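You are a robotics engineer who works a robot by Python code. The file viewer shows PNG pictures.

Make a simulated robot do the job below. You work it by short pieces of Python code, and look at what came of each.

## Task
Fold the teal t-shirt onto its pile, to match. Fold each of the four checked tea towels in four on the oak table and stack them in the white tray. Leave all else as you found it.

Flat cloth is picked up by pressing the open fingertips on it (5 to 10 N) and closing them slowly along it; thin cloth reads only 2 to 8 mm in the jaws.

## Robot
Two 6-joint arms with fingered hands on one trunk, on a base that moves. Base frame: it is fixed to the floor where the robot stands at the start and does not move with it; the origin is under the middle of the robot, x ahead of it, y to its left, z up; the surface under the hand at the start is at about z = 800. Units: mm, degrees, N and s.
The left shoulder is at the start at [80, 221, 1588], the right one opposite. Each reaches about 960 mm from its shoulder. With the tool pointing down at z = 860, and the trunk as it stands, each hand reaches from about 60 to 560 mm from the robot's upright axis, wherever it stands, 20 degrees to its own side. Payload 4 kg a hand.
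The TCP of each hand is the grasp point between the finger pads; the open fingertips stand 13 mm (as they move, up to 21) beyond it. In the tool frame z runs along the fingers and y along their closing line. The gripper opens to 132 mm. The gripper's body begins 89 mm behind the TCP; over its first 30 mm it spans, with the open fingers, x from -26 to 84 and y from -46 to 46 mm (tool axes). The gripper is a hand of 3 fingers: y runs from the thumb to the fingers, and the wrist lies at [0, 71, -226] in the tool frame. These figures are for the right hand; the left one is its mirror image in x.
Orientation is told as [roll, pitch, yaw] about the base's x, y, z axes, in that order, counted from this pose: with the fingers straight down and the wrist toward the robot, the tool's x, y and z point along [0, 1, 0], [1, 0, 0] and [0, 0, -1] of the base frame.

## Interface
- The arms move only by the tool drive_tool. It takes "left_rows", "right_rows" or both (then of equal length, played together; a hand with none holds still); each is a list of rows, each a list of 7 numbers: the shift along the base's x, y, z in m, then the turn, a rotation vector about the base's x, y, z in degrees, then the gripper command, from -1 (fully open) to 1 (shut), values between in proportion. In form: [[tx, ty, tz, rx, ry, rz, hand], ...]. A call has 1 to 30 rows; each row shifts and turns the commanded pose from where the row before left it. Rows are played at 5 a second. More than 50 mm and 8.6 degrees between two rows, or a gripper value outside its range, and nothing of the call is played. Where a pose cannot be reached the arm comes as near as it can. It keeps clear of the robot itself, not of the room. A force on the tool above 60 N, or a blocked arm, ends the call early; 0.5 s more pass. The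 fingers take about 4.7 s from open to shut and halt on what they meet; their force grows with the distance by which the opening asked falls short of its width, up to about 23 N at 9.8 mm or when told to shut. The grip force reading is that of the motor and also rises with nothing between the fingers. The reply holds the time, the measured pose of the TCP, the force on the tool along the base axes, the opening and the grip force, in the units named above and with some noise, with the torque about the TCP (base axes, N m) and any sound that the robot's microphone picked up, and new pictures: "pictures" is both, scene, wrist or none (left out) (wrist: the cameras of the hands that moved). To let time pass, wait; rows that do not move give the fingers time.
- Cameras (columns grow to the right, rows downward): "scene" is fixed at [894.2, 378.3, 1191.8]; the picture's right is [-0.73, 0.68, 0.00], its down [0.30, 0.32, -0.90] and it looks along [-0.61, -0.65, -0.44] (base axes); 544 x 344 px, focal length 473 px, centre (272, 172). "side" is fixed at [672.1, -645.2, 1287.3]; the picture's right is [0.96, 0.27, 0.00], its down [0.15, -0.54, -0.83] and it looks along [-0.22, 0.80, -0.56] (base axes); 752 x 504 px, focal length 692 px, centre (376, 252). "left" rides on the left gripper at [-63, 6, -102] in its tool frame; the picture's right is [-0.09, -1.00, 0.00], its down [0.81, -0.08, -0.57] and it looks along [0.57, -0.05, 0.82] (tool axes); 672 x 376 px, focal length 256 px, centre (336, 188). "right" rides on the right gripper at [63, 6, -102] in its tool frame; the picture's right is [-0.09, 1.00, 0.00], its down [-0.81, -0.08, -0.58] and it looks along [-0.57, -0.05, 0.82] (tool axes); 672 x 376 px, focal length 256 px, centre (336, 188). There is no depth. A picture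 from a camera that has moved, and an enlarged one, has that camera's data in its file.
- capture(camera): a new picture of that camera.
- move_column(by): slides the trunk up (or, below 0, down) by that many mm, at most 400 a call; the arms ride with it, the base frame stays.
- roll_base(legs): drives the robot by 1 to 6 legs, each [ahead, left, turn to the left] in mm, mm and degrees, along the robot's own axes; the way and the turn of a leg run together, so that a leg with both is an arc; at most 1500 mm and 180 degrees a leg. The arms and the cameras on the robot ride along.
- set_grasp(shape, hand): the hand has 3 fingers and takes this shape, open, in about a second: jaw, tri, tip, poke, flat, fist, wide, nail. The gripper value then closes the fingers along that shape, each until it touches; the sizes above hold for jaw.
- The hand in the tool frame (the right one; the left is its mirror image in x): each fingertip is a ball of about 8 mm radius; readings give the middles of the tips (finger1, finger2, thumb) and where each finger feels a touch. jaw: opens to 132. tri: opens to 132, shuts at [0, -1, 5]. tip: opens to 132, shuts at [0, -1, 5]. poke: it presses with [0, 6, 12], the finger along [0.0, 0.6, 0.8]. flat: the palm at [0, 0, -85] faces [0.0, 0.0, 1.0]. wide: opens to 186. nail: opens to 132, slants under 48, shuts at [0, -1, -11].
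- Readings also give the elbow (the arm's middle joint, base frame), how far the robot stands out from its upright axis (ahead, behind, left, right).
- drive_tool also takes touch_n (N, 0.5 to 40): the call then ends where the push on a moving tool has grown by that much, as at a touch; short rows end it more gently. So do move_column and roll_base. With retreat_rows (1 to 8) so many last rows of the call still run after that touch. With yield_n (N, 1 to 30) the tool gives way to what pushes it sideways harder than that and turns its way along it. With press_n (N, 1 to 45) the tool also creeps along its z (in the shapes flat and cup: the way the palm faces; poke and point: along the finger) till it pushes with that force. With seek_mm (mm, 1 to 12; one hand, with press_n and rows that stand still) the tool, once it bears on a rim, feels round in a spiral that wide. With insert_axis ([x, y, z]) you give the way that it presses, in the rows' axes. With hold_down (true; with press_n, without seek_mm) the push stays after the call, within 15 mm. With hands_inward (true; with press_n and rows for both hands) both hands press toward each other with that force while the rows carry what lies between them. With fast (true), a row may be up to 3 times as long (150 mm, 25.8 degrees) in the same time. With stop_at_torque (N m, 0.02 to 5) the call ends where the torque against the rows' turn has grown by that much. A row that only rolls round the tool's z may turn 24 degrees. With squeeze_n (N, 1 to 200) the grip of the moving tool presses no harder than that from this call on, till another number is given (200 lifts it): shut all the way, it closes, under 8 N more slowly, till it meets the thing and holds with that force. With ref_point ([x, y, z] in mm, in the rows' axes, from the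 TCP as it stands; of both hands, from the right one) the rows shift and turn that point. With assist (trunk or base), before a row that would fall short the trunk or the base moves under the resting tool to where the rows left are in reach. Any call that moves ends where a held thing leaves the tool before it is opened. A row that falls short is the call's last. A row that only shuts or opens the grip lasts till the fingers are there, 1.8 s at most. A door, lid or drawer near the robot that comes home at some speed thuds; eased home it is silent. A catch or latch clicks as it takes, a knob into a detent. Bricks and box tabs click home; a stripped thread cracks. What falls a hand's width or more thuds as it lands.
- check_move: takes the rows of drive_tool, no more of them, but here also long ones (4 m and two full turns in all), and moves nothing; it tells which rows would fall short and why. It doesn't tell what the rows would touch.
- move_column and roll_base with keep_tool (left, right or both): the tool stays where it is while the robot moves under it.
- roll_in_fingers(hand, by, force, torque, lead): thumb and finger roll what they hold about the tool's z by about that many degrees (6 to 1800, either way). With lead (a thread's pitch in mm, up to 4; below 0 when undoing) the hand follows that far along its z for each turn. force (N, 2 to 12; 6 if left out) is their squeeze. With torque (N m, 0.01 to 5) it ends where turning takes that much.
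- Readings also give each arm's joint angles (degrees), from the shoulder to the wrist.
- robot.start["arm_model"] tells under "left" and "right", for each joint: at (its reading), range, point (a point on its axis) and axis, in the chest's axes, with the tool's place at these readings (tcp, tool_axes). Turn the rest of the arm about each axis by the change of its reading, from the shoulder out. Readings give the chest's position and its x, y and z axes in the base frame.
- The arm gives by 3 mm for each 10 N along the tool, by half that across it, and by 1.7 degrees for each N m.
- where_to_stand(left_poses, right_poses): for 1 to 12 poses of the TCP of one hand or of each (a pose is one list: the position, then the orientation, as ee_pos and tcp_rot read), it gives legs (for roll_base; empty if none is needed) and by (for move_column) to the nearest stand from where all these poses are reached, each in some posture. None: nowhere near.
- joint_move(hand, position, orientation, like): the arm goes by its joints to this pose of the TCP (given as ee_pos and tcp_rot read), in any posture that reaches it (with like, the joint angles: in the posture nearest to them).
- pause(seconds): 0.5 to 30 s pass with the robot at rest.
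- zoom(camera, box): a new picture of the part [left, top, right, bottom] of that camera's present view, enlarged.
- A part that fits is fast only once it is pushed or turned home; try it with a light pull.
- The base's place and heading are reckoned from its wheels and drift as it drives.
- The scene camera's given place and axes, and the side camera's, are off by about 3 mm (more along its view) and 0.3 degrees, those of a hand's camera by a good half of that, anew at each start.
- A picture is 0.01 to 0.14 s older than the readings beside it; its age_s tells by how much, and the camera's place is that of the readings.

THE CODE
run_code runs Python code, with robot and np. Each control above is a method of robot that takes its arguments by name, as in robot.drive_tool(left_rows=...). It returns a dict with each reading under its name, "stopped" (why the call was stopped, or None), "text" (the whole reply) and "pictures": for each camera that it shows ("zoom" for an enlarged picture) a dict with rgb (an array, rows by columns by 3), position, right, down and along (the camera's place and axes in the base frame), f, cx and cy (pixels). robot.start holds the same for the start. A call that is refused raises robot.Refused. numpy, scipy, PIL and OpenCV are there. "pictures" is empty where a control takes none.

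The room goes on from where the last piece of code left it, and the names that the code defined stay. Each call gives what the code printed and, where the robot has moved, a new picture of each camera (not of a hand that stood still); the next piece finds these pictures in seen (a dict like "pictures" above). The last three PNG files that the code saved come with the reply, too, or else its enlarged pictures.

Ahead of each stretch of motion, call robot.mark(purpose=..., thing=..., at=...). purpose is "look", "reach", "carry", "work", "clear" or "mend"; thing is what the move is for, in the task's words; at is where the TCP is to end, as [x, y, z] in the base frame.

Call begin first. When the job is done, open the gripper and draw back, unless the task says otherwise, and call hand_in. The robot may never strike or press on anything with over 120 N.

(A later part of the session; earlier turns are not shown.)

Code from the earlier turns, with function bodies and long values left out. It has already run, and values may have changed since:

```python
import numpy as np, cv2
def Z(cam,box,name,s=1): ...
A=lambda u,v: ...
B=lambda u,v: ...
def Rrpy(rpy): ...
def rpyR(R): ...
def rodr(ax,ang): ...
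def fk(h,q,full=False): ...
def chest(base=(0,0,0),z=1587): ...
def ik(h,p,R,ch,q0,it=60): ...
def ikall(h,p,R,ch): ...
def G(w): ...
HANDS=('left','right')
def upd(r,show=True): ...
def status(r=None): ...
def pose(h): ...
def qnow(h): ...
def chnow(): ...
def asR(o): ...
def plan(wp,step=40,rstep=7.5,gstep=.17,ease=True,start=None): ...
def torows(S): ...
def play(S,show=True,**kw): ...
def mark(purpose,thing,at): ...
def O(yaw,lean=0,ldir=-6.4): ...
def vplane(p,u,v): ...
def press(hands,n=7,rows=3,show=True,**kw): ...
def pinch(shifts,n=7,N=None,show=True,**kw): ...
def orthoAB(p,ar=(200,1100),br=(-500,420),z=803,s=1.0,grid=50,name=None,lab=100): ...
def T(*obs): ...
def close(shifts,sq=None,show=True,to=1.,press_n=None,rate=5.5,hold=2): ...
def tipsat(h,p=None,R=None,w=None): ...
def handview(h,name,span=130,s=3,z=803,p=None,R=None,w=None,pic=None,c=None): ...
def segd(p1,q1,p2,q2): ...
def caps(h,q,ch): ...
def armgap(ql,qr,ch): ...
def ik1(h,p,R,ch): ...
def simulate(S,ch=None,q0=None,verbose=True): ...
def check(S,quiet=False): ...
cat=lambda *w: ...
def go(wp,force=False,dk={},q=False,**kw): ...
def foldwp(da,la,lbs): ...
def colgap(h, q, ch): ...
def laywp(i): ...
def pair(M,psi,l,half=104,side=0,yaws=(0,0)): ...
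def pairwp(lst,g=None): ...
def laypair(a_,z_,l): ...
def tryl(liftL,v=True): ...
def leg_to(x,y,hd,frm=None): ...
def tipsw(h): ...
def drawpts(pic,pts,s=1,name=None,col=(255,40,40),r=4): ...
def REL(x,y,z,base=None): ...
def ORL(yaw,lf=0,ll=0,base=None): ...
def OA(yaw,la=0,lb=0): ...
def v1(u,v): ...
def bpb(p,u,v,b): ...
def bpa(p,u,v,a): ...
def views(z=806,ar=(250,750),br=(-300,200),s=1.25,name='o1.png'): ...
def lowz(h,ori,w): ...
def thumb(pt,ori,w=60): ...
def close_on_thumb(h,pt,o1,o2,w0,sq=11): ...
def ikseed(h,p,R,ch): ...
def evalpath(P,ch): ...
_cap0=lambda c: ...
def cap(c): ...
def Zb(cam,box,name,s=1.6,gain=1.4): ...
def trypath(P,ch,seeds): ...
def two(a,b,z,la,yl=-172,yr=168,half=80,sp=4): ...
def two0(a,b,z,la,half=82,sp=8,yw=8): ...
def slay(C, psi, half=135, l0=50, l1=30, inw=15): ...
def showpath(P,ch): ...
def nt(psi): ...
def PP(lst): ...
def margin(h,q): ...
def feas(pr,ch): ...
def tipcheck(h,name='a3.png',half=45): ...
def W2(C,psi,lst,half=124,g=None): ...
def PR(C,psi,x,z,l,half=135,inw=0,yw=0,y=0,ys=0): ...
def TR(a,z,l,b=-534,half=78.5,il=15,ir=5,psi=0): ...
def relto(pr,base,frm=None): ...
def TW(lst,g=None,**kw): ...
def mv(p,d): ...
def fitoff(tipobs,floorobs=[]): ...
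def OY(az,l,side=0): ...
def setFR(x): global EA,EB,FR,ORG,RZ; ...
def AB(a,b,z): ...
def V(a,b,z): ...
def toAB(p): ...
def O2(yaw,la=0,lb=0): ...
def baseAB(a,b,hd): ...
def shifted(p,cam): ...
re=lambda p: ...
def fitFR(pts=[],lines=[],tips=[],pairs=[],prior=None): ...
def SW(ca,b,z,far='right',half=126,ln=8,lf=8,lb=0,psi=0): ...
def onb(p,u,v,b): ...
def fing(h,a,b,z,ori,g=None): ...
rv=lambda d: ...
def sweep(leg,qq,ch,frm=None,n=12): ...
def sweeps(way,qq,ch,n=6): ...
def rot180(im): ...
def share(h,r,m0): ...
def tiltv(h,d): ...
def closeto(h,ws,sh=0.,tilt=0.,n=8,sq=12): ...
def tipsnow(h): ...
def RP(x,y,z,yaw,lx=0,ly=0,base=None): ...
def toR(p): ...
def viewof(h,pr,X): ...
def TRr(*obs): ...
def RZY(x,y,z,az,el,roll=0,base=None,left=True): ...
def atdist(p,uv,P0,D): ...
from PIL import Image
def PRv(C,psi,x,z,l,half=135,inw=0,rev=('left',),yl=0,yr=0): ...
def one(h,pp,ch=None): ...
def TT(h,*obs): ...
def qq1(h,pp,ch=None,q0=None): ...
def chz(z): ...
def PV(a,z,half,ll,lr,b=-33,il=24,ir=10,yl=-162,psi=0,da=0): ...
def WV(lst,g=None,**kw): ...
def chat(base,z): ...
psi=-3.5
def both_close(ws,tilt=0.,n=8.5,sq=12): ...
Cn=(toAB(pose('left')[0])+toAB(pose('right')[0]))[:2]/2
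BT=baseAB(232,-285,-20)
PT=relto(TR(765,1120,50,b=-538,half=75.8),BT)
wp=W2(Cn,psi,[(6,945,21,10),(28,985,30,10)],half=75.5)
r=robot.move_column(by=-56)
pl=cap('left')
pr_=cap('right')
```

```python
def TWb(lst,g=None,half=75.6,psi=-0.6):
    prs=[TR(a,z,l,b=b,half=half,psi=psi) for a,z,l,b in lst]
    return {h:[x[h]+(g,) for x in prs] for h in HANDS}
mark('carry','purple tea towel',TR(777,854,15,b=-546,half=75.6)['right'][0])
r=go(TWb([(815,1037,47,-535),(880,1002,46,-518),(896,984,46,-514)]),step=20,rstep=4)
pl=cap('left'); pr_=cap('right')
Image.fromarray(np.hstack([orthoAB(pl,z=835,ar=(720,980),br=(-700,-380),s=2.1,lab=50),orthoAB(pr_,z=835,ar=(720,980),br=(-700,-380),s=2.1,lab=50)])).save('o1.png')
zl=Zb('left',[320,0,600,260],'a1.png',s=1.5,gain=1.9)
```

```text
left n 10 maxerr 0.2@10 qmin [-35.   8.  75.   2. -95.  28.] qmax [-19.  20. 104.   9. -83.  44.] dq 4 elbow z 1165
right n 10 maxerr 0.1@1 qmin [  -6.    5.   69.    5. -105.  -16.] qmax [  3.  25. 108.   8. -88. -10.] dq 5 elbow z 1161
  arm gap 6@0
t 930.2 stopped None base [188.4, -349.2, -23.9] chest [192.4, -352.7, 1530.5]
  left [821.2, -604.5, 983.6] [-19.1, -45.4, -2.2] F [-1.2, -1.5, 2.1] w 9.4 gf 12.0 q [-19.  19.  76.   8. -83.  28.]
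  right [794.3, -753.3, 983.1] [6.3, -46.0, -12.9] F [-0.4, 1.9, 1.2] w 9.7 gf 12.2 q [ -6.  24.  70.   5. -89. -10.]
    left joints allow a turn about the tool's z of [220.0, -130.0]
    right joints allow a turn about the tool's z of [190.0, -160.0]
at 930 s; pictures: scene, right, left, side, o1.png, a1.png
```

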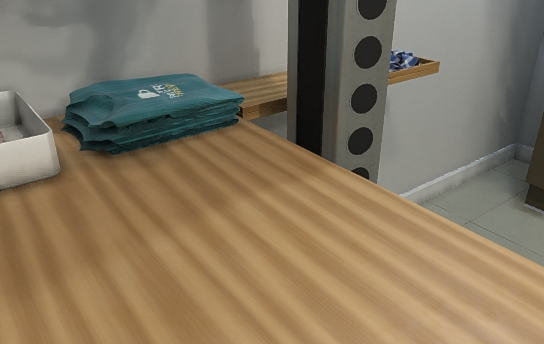

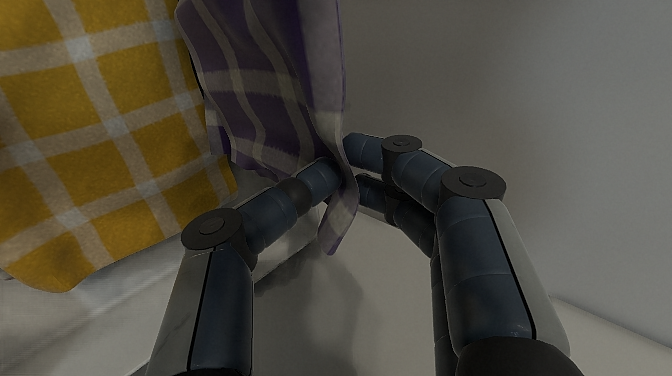

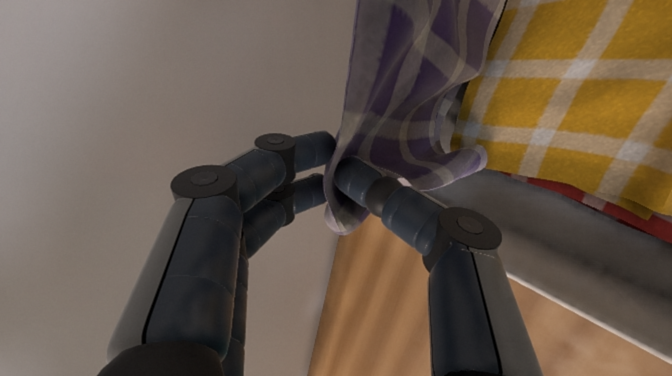

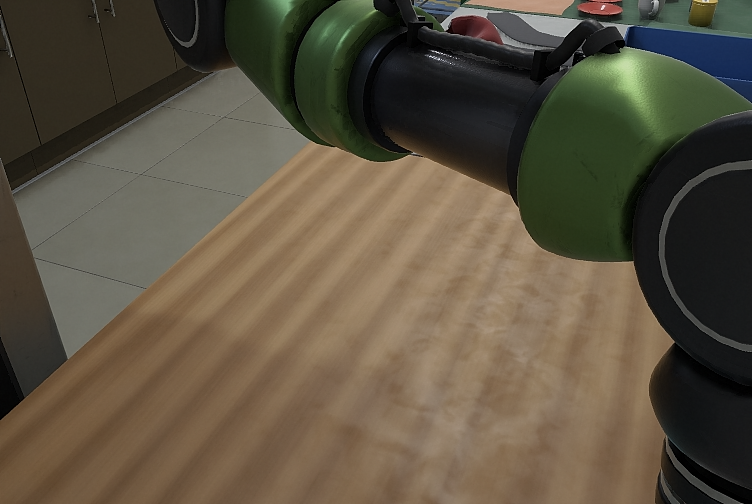

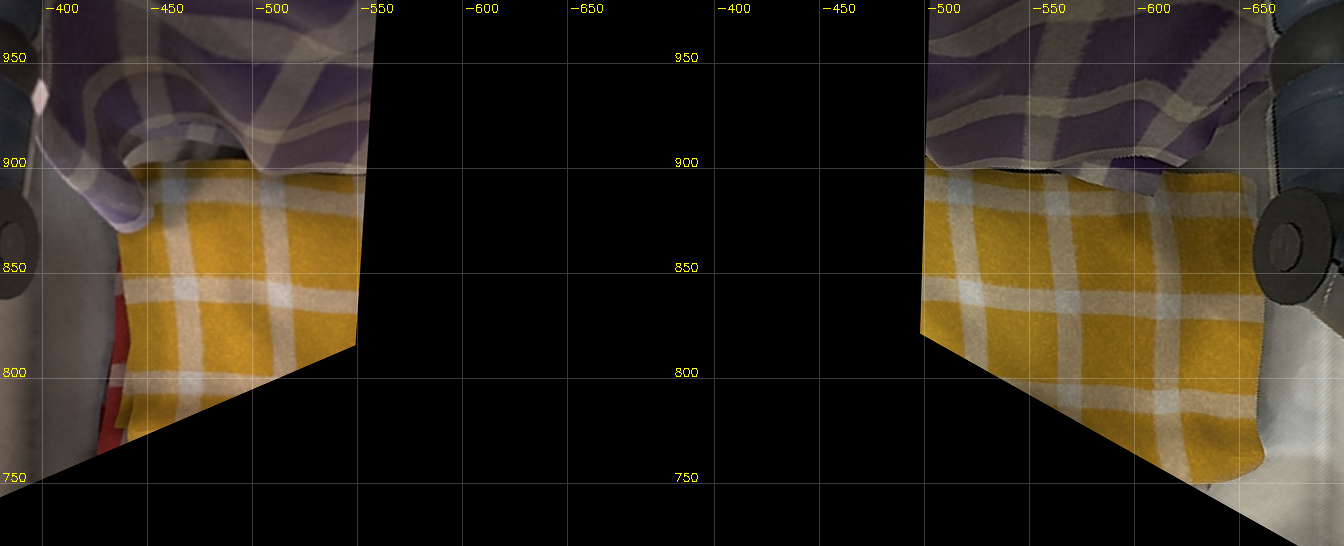

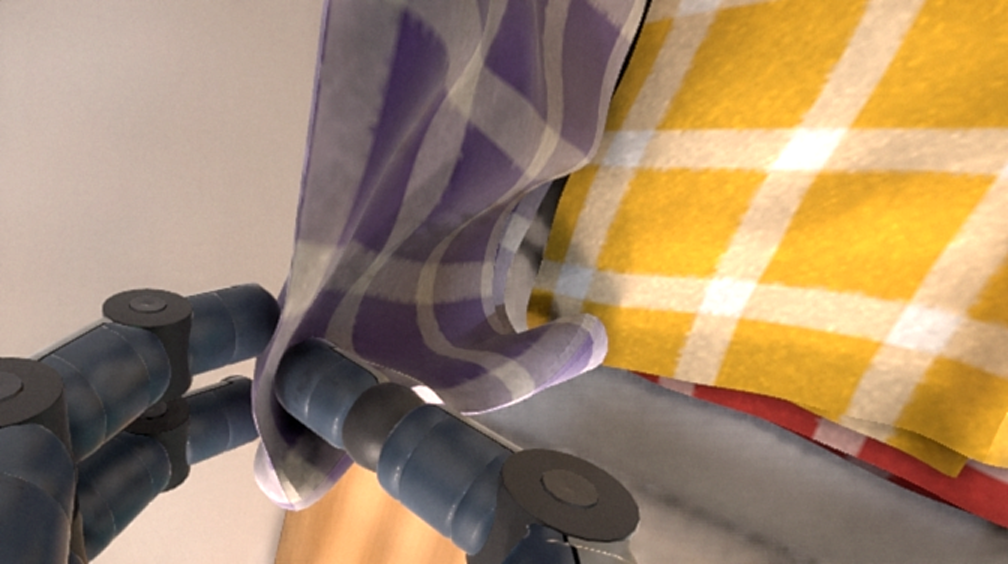

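```python
r=go(TWb([(896,964,45,-512),(893,962,44,-530),(888,960,43,-550)]),step=10,rstep=4,q=True)
pl=cap('left'); pr_=cap('right')
Image.fromarray(np.hstack([orthoAB(pl,z=832,ar=(720,980),br=(-700,-380),s=2.1,lab=50),orthoAB(pr_,z=832,ar=(720,980),br=(-700,-380),s=2.1,lab=50)])).save('o1.png')
zl=Zb('left',[320,0,600,260],'a1.png',s=1.5,gain=1.9)
```

```text
t 932.8 stopped None base [188.4, -349.2, -23.9] chest [192.2, -353.1, 1530.5]
  left [806.9, -638.8, 959.5] [-18.6, -42.3, -2.4] F [-0.9, -1.0, 1.6] w 9.4 gf 12.1 q [-22.  23.  67.  10. -80.  31.]
  right [780.8, -787.6, 959.6] [6.5, -42.7, -12.5] F [0.1, 2.3, 0.6] w 9.7 gf 11.7 q [ -2.  26.  64.   5. -88. -14.]
    left joints allow a turn about the tool's z of [220.0, -120.0]
    right joints allow a turn about the tool's z of [190.0, -150.0]
at 933 s; pictures: scene, right, left, side, o1.png, a1.png
```

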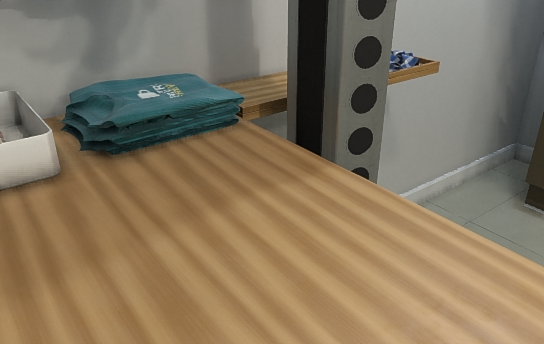

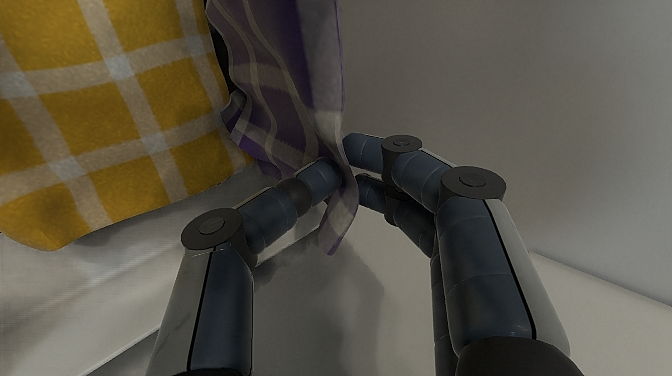

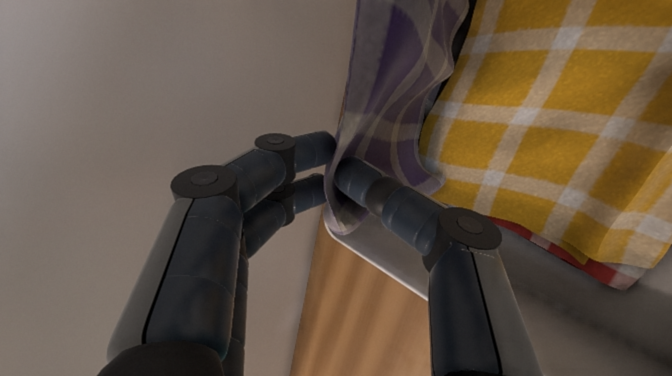

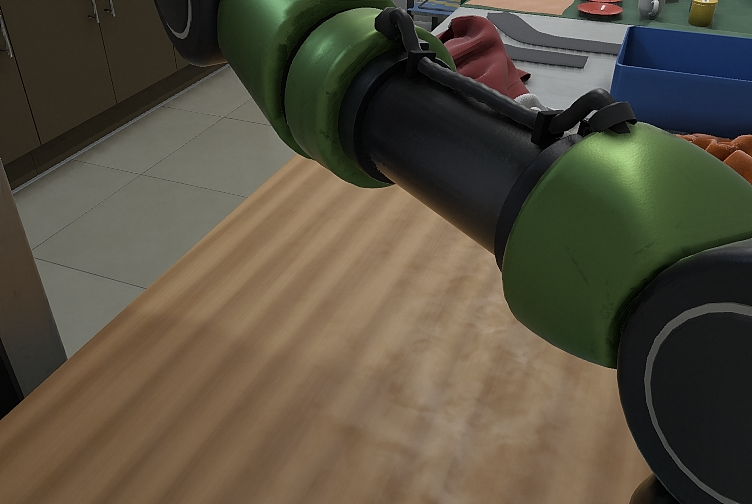

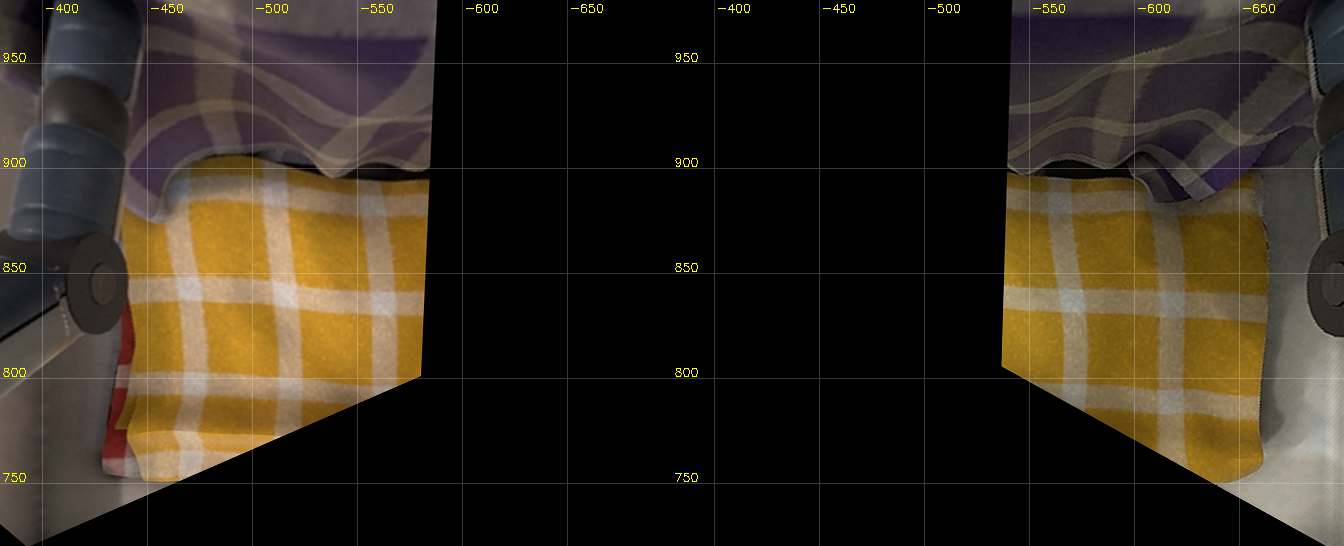

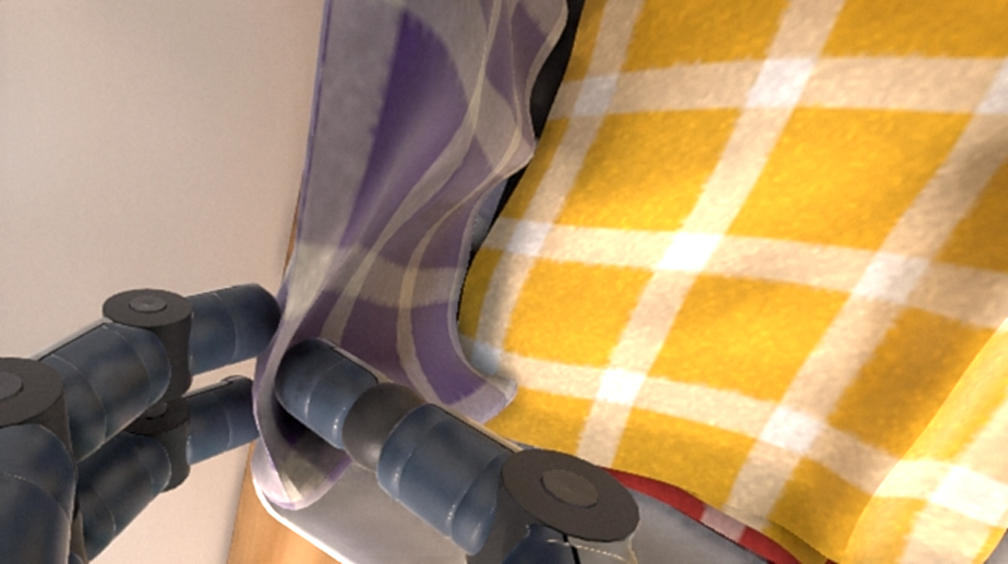

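```python
r=go(TWb([(862,948,38,-549),(833,917,30,-548),(790,867,18,-547),(777,856,15,-547)]),step=16,rstep=4)
pl=cap('left'); pr_=cap('right')
Image.fromarray(np.hstack([orthoAB(pl,z=842,ar=(700,960),br=(-700,-380),s=2.1,lab=50),orthoAB(pr_,z=842,ar=(700,960),br=(-700,-380),s=2.1,lab=50)])).save('o1.png')
```

```text
left n 11 maxerr 0.2@11 qmin [-22.  23.  45.  10. -88.  26.] qmax [-22.  28.  67.  25. -80.  31.] dq 4 elbow z 1200
right n 11 maxerr 0.2@11 qmin [ -2.  25.  40.  -1. -98. -14.] qmax [ -2.  32.  64.   5. -88. -13.] dq 4 elbow z 1208
  arm gap 8@0
t 935.6 stopped None base [188.4, -349.2, -23.9] chest [191.9, -352.8, 1530.5]
  left [697.8, -616.8, 857.1] [-15.5, -14.9, -8.4] F [-0.9, -0.9, 1.3] w 9.4 gf 12.3 q [-22.  27.  48.  25. -89.  26.]
  right [671.3, -765.9, 856.5] [4.9, -15.3, -10.5] F [0.9, 0.6, 0.4] w 9.5 gf 12.3 q [ -2.  30.  43.  -1. -98. -14.]
    left joints allow a turn about the tool's z of [200.0, -120.0]
    right joints allow a turn about the tool's z of [190.0, -160.0]
at 936 s; pictures: scene, right, left, side, o1.png
```

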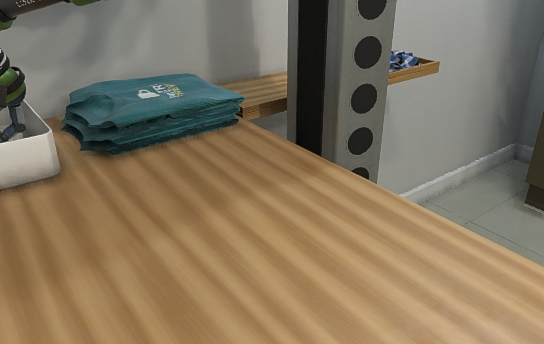

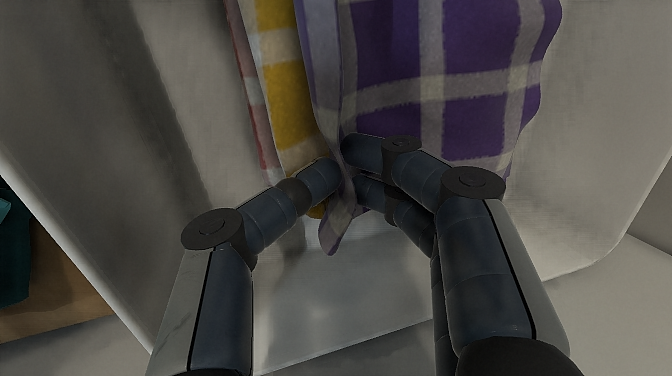

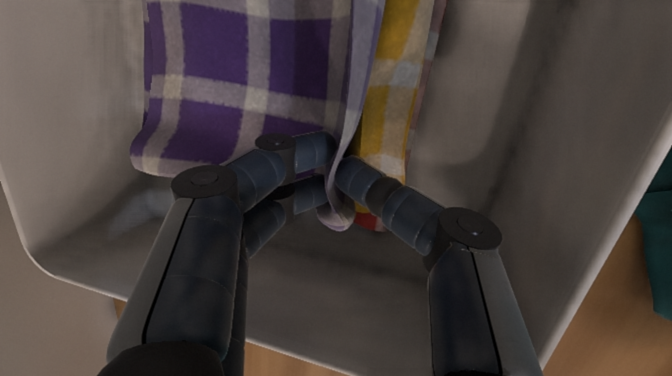

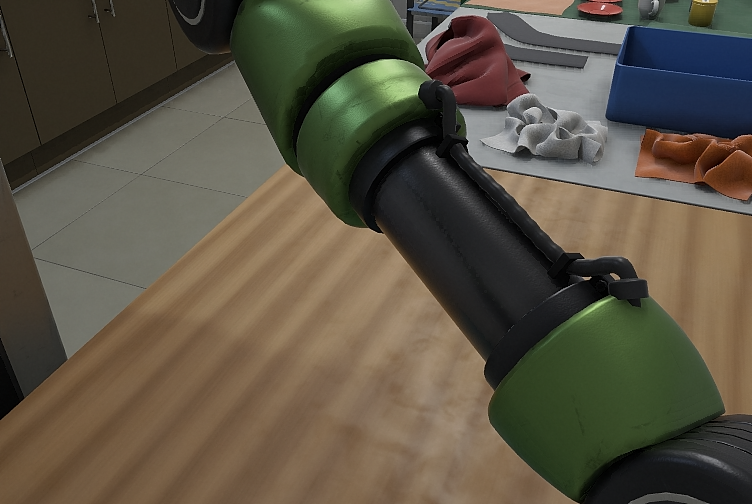

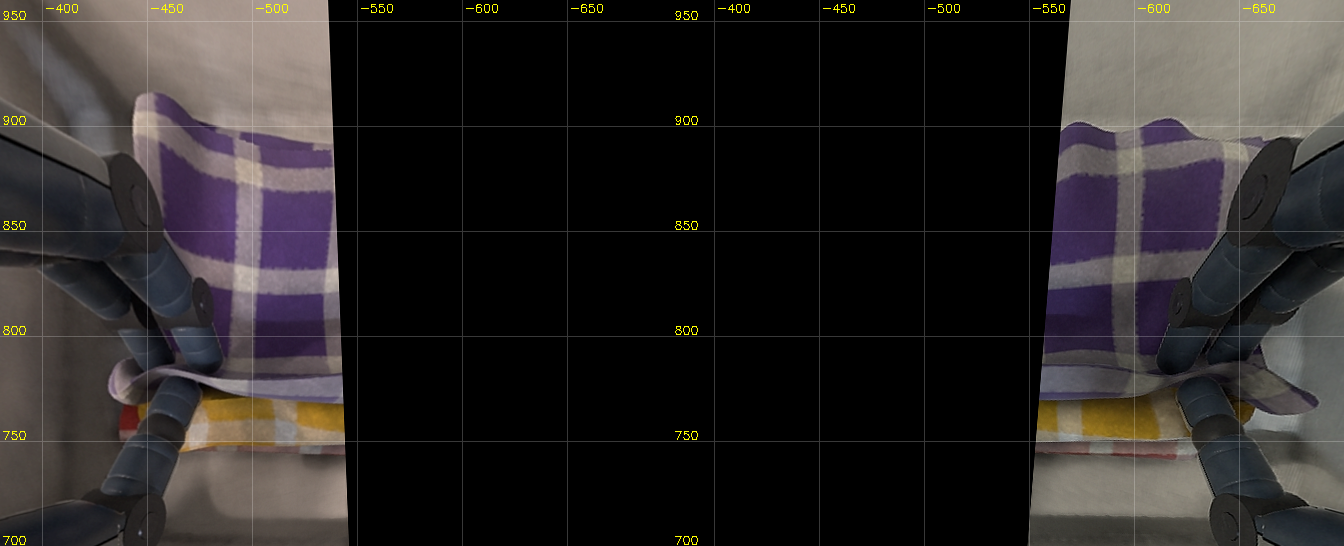

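```python
mark('clear','purple tea towel',TR(745,1000,34,b=-547,half=76)['right'][0])
r=go(TWb([(776,856,15,-547),(765,863,14,-547),(762,885,15,-547),(750,927,20,-547),(745,1000,34,-547)],g=G(22),half=76.2),step=14,rstep=4,gstep=.07)
pl=cap('left'); pr_=cap('right')
Image.fromarray(np.hstack([orthoAB(pl,z=845,ar=(660,980),br=(-720,-380),s=2,lab=50),orthoAB(pr_,z=845,ar=(660,980),br=(-720,-380),s=2,lab=50)])).save('o1.png')
```

```text
left n 17 maxerr 0.1@0 qmin [ -30.   10.   45.   14. -100.   26.] qmax [-22.  28.  95.  26. -88.  42.] dq 6 elbow z 1168
right n 17 maxerr 0.2@0 qmin [  -2.   10.   40.   -1. -114.  -15.] qmax [  1.  32.  97.   3. -97. -14.] dq 6 elbow z 1167
  arm gap 10@17
t 939.7 stopped None base [188.4, -349.2, -23.9] chest [190.9, -352.5, 1530.5]
  left [666.8, -610.6, 999.9] [-17.2, -33.4, -4.7] F [-0.6, 0.1, 1.0] w 22.0 gf 0.0 q [ -30.   10.   95.   15. -100.   42.]
  right [640.3, -762.0, 1000.5] [6.0, -33.7, -12.0] F [0.0, 0.6, 0.0] w 22.1 gf 0.1 q [   1.   10.   97.    3. -114.  -15.]
    left joints allow a turn about the tool's z of [220.0, -110.0]
    right joints allow a turn about the tool's z of [190.0, -160.0]
at 940 s; pictures: scene, right, left, side, o1.png
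```

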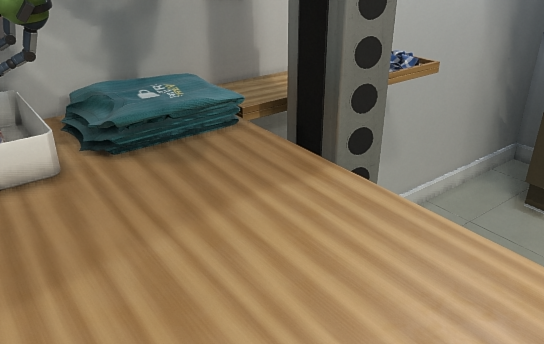

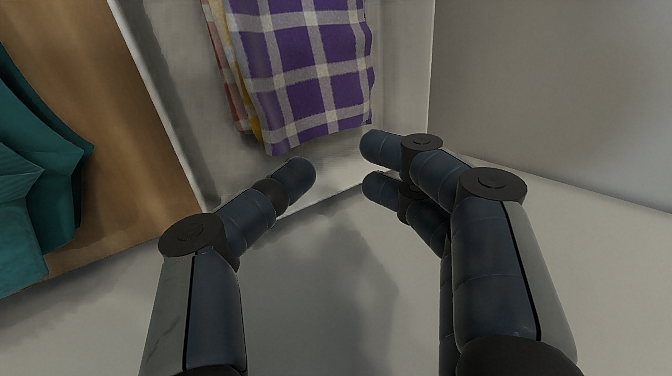

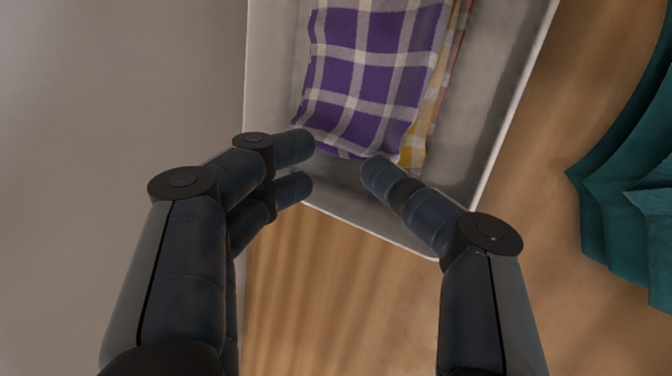

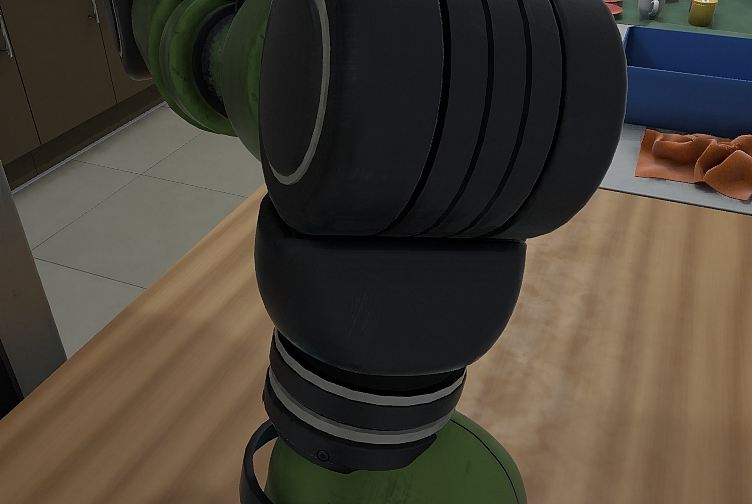

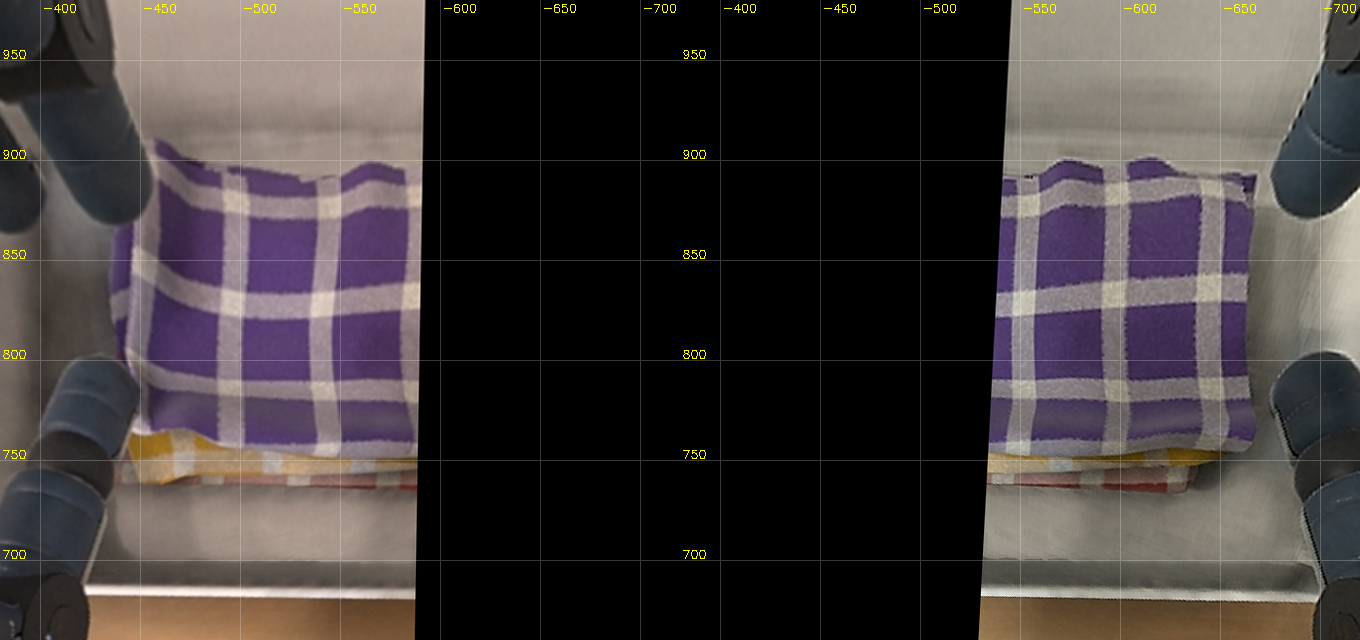

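```python
zl=Zb('left',[270,0,490,190],'a1.png',s=1.5,gain=1.6)
zr=Zb('right',[190,0,410,180],'a2.png',s=1.5,gain=1.8)
zc=Zb('scene',[0,80,80,160],'a3.png',s=1.4,gain=1.3)
```

```text
at 940 s; pictures: a1.png, a2.png, a3.png
```

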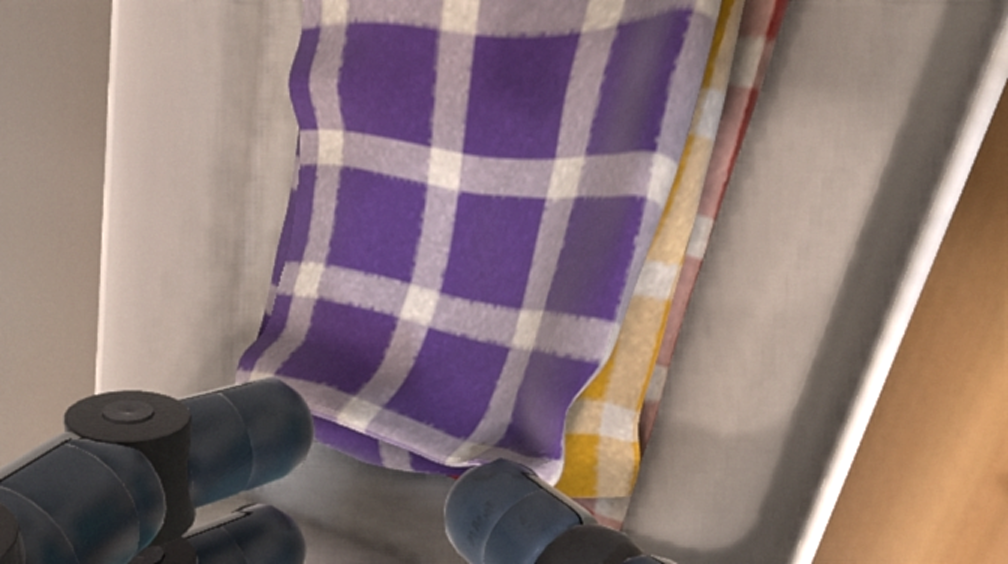

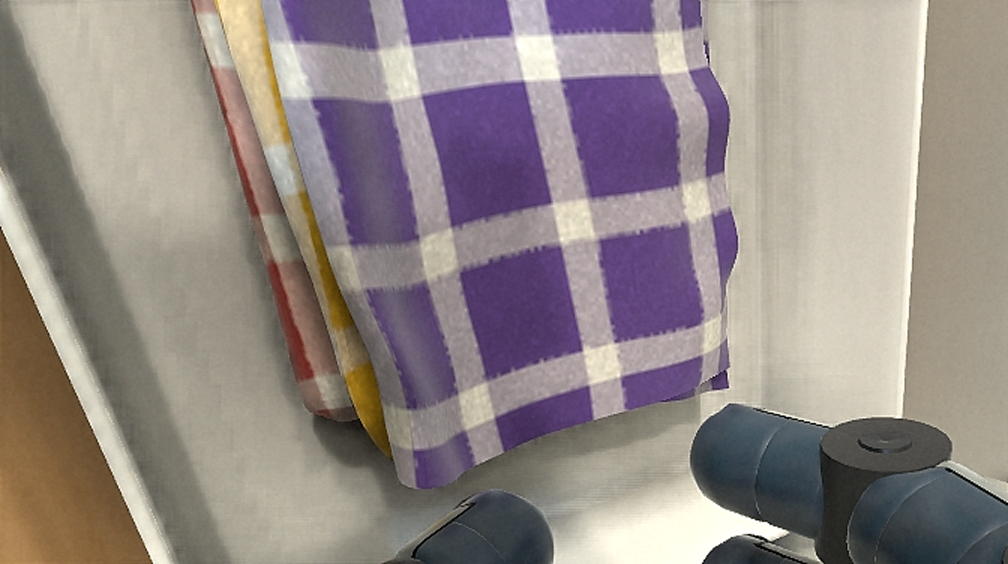

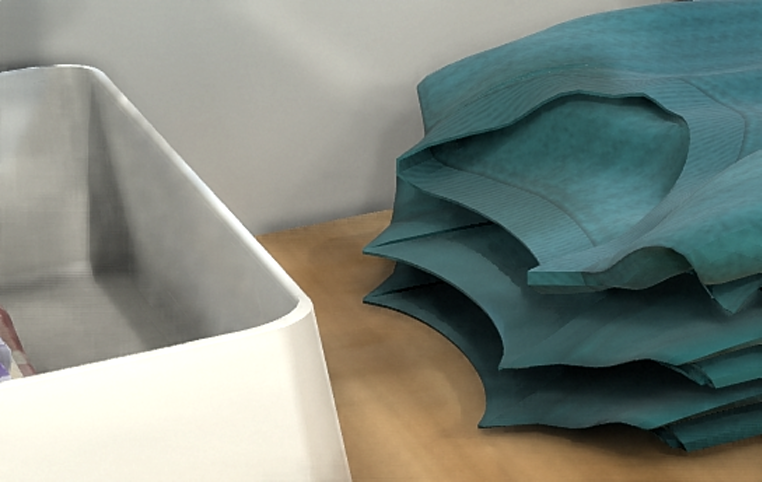

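```python
print(T((zl,458,15),(zr,538,57)),T((zl,600,12),(zr,398,72)),T((zl,335,12),(zr,675,52)))
ak=-445
BS=baseAB(ak,-60,-96.4); BV=baseAB(50,-160,-33)
PS=relto(PR((ak,-490),-90,0,975,32,half=135,inw=18),BS)
mark('reach','blue tea towel',PR((ak,-490),-90,0,975,32,half=135,inw=18)['right'][0])
r=go({h:[PS[h]+(G(45),)] for h in HANDS},step=35,rstep=6,dk=dict(pictures='none'))
l1=leg_to(*BV); l2=leg_to(*BS,frm=BV); print(l1,l2)
print([np.round(toAB(pose(h)[0])) for h in HANDS])
```

```text
(array([ 782. , -557.9,  932. ]), [(7.3, 1.0), (8.0, -1.3)]) (array([ 751.9, -558. ,  932.8]), [(2.1, 0.1), (2.3, -0.3)]) (array([ 816.3, -559.5,  929.8]), [(5.6, 1.1), (6.3, -0.9)])
left n 8 maxerr 0.0@0 qmin [ -30.  -13.   95.   15. -109.    1.] qmax [ -2.  10. 116.  18. -99.  42.] dq 7 elbow z 1154
right n 8 maxerr 0.2@1 qmin [  -3.  -13.   96.    3. -114.  -16.] qmax [   1.   10.  116.   18. -109.    2.] dq 3 elbow z 1154
  arm gap 12@0
t 941.9 stopped None base [188.4, -349.2, -23.9] chest [189.8, -351.3, 1530.5]
  left [635.9, -400.3, 974.9] [-20.2, -31.3, -18.3] F [-0.6, -0.4, 1.6] w 44.3 gf 0.0 q [  -2.  -14.  116.   18. -110.    1.]
  right [526.5, -646.4, 975.6] [19.7, -31.3, -29.8] F [-0.2, 0.5, 0.4] w 44.6 gf 0.0 q [  -3.  -14.  116.   18. -110.    2.]
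    left joints allow a turn about the tool's z of [170.0, -160.0]
    right joints allow a turn about the tool's z of [160.0, -170.0]
[-215.6499998645907, 59.79899732679331, -12.222277069793094] [-363.45028524239785, -388.1036937570326, -63.40000000000001]
[array([ 681., -268.,  975.]), array([ 613., -528.,  976.])]
at 942 s; pictures: scene, right, left, side
```

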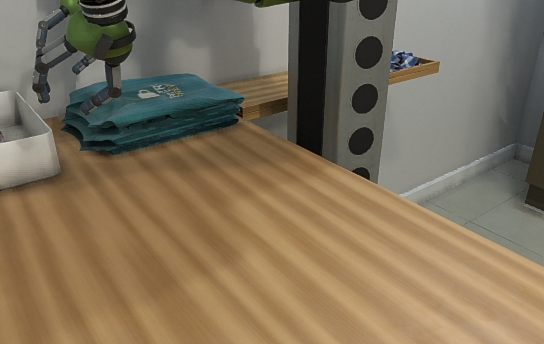

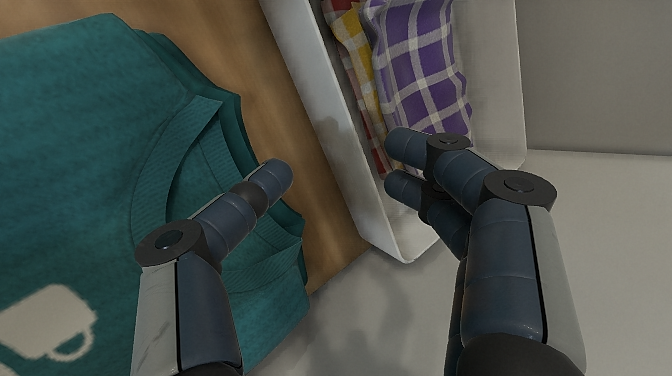

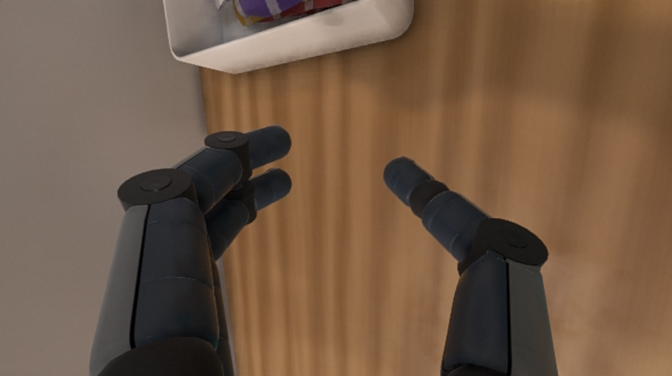

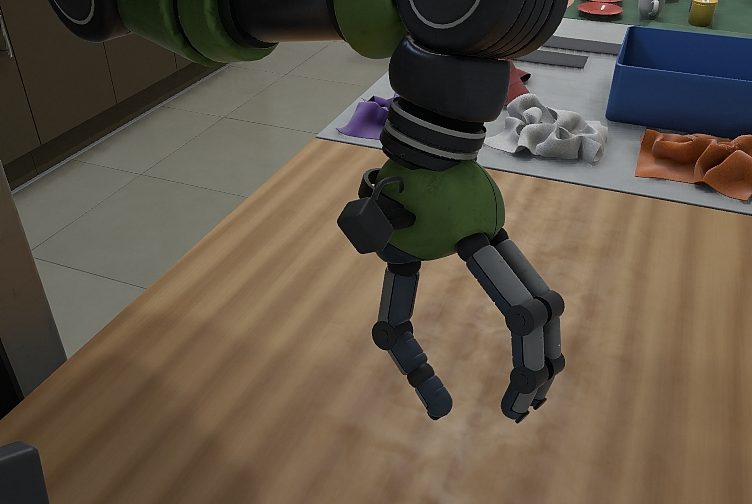

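```python
print(T((zl,445,168),(zr,538,57)),T((zl,568,178),(zr,398,72)),T((zl,325,148),(zr,675,52)))
z5=Zb('right',[300,0,520,200],'a1.png',s=1.5,gain=1.7)
z6=Zb('left',[180,0,380,80],'a2.png',s=1.5,gain=1.5)
legs=sweeps([BV,BS],{h:qnow(h) for h in HANDS},chnow())
```

```text
(array([ 853. , -548.4,  799.5]), [(-1.4, -0.5), (-1.7, 0.2)]) (array([ 800.5, -548.5,  801.2]), [(-1.8, -0.5), (-2.1, 0.2)]) (array([ 911.4, -551.5,  801.4]), [(-0.4, -0.2), (-0.4, 0.1)])
(231.0, -291.0) -24 min b -656
(199.0, -272.0) -26 min b -648
(167.0, -252.0) -28 min b -638
(137.0, -230.0) -30 min b -626
(107.0, -208.0) -32 min b -613
(78.0, -185.0) -34 min b -599
(50.0, -160.0) -36 min b -582
(50.0, -160.0) -36 min b -582
(-35.0, -183.0) -47 min b -642
(-124.0, -190.0) -57 min b -671
(-212.0, -180.0) -68 min b -670
(-296.0, -155.0) -78 min b -643
(-375.0, -114.0) -89 min b -597
(-445.0, -60.0) -100 min b -524
at 942 s; pictures: a1.png, a2.png
```

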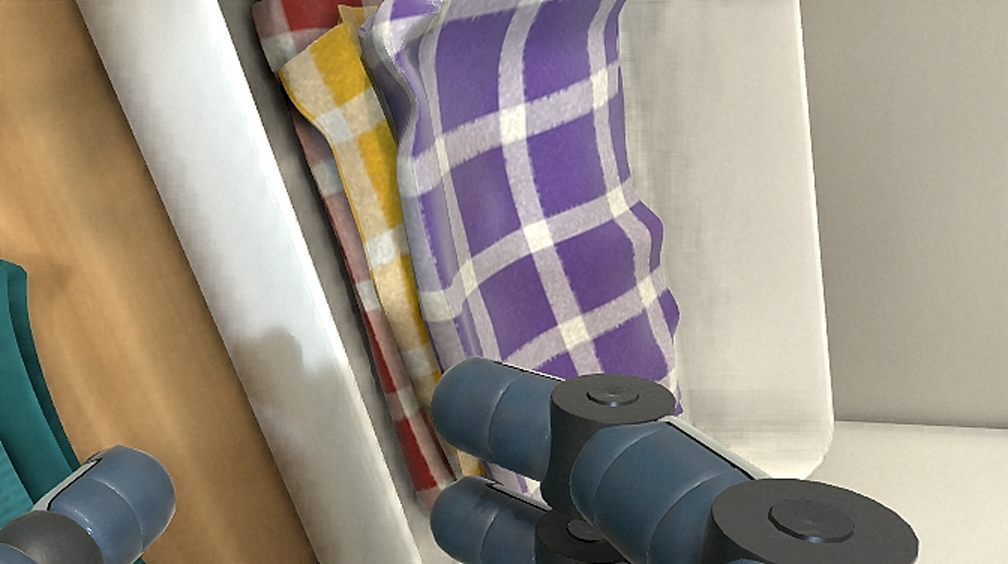

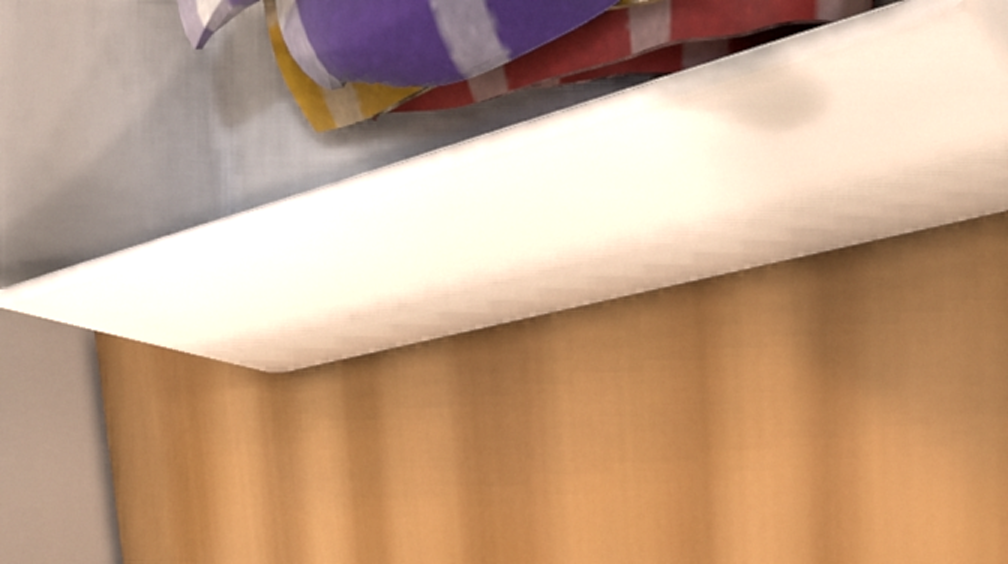

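```python
print(T((zl,445,168),(z5,538,235)),T((zr,538,57),(z5,538,235)),T((zl,420,305),(z5,512,125)),T((zl,325,148),(z5,620,203)))
r=robot.roll_base(legs=legs); upd(r)
print([np.round(toAB(pose(h)[0])) for h in HANDS])
pl=cap('left'); pr_=cap('right')
Image.fromarray(np.hstack([orthoAB(pl,z=823,ar=(-640,-260),br=(-740,-420),s=2,lab=50),orthoAB(pr_,z=823,ar=(-640,-260),br=(-740,-420),s=2,lab=50)])).save('o1.png')
```

```text
(array([ 837.5, -547.3,  825.9]), [(2.8, -8.8), (-0.9, -6.7)]) (array([ 840. , -550.5,  823.5]), [(-0.7, 1.6), (0.4, -1.0)]) (array([ 836.6, -499.4,  827.9]), [(3.4, -8.8), (-0.4, -8.9)]) (array([ 887.9, -550.9,  831.6]), [(3.4, -12.1), (-0.6, -9.7)])
t 946.5 stopped None base [-458.0, -13.2, -97.7] chest [-458.5, -19.0, 1530.5]
  left [-381.5, -460.2, 973.8] [-20.1, -31.3, -92.1] F [-0.5, 1.2, 1.5] w 44.3 gf 0.1 q [  -2.  -14.  116.   18. -110.    1.]
  right [-648.6, -424.5, 975.4] [19.7, -31.3, -103.5] F [1.0, 1.0, 1.0] w 44.6 gf 0.1 q [  -3.  -14.  116.   18. -109.    2.]
    cut short leg 2
[array([-313., -495.,  974.]), array([-582., -504.,  975.])]
at 947 s; pictures: scene, right, left, side, o1.png
```

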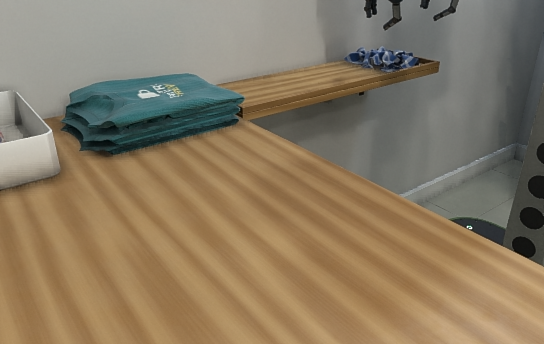

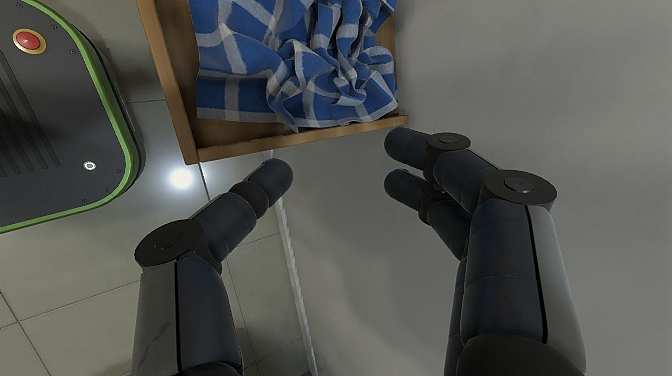

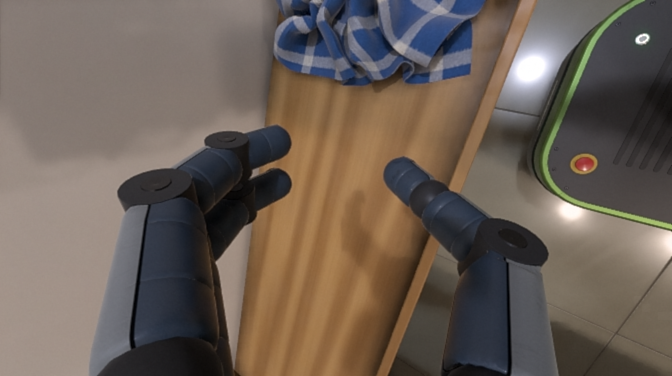

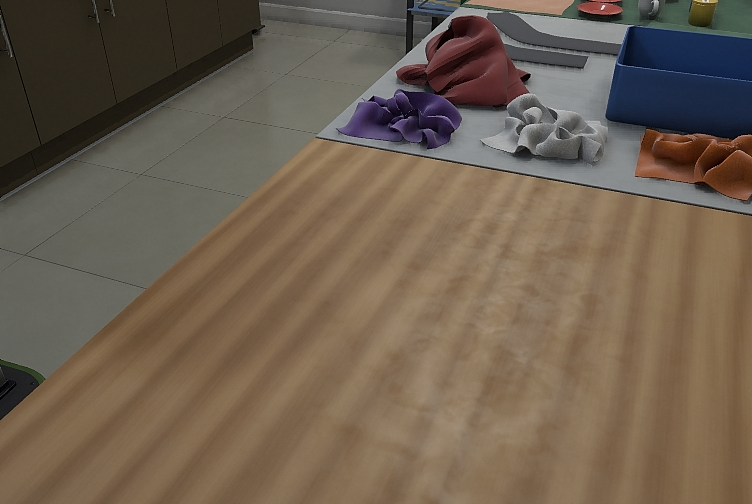

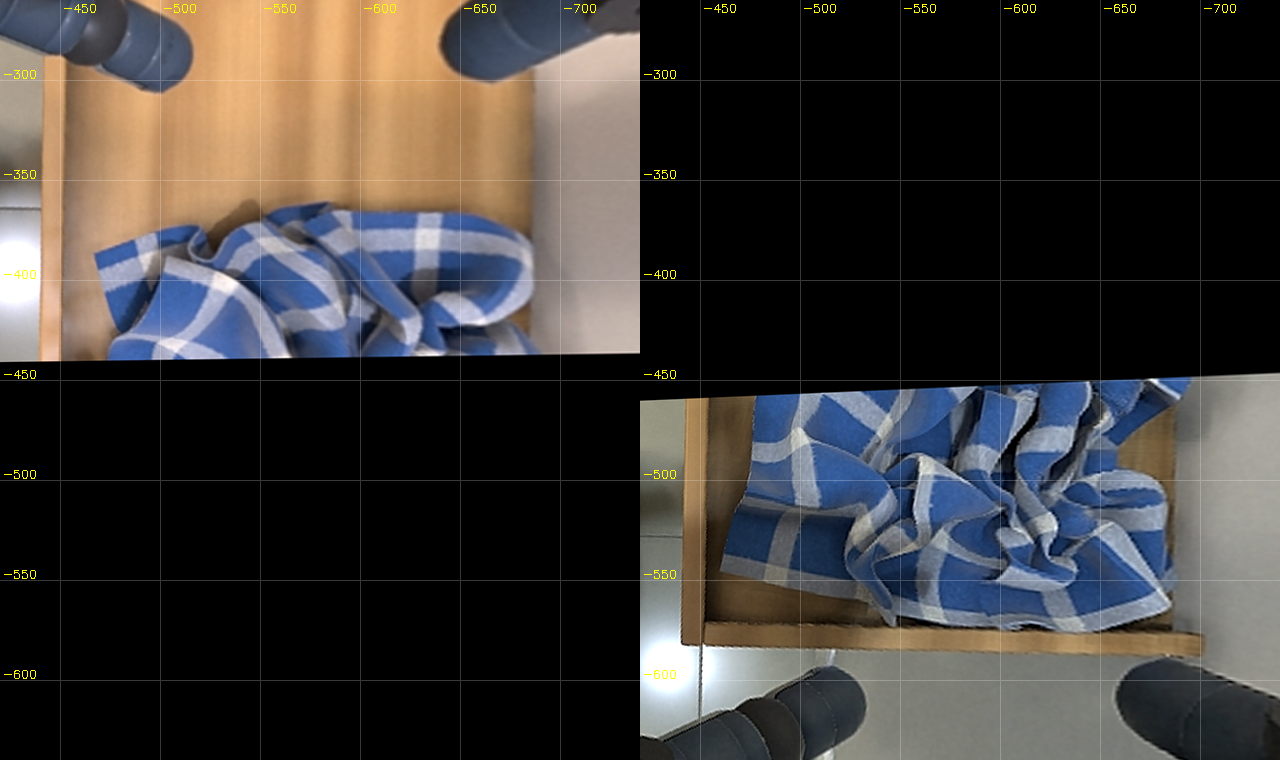

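```python
print(r['text'][-700:])
zc=Zb('scene',[335,0,475,85],'a1.png',s=2.0,gain=1.3)
zl=Zb('left',[255,0,545,130],'a2.png',s=1.6,gain=1.2)
zr=Zb('right',[130,0,420,170],'a3.png',s=1.6,gain=1.6)
print(zc['rgb'].shape,zl['rgb'].shape,zr['rgb'].shape)
```

```text
.1]
left_elbow: [-243.0, -74.0, 1157.0]
right_ee_pos: [-648.6, -424.5, 975.4]
right_tcp_rot: [19.7, -31.3, -103.5]
right_force: [1.0, 1.0, 1.0]
right_moment: [0.07, 0.11, -0.04]
right_gripper_width: 44.6
right_grasp_force: 0.1
right_shape: jaw
right_fingertips: [[11.7, 30.6, 5.4], [-12.3, 31.3, 4.7], [-0.5, -31.7, 4.3]]
right_joint angles: [-3.3, -13.5, 0.0, 116.1, 17.5, -109.4, 2.3]
right_elbow: [-686.0, -14.0, 1157.0]
trunk travel left (down, up): [-783.0, 57.0]
robot x, y, heading: [-458.0, -13.2, -97.7]
stands out: [480.0, 290.0, 300.0, 290.0]
chest position: [-458.5, -19.0, 1530.5]
chest axes: [[-0.134, -0.991, -0.0023], [0.991, -0.134, -0.0014], [0.0011, -0.0025, 1.0]]
cut short: leg 2
(688, 1088, 3) (602, 1075, 3) (602, 1075, 3)
at 947 s; pictures: a1.png, a2.png, a3.png
```

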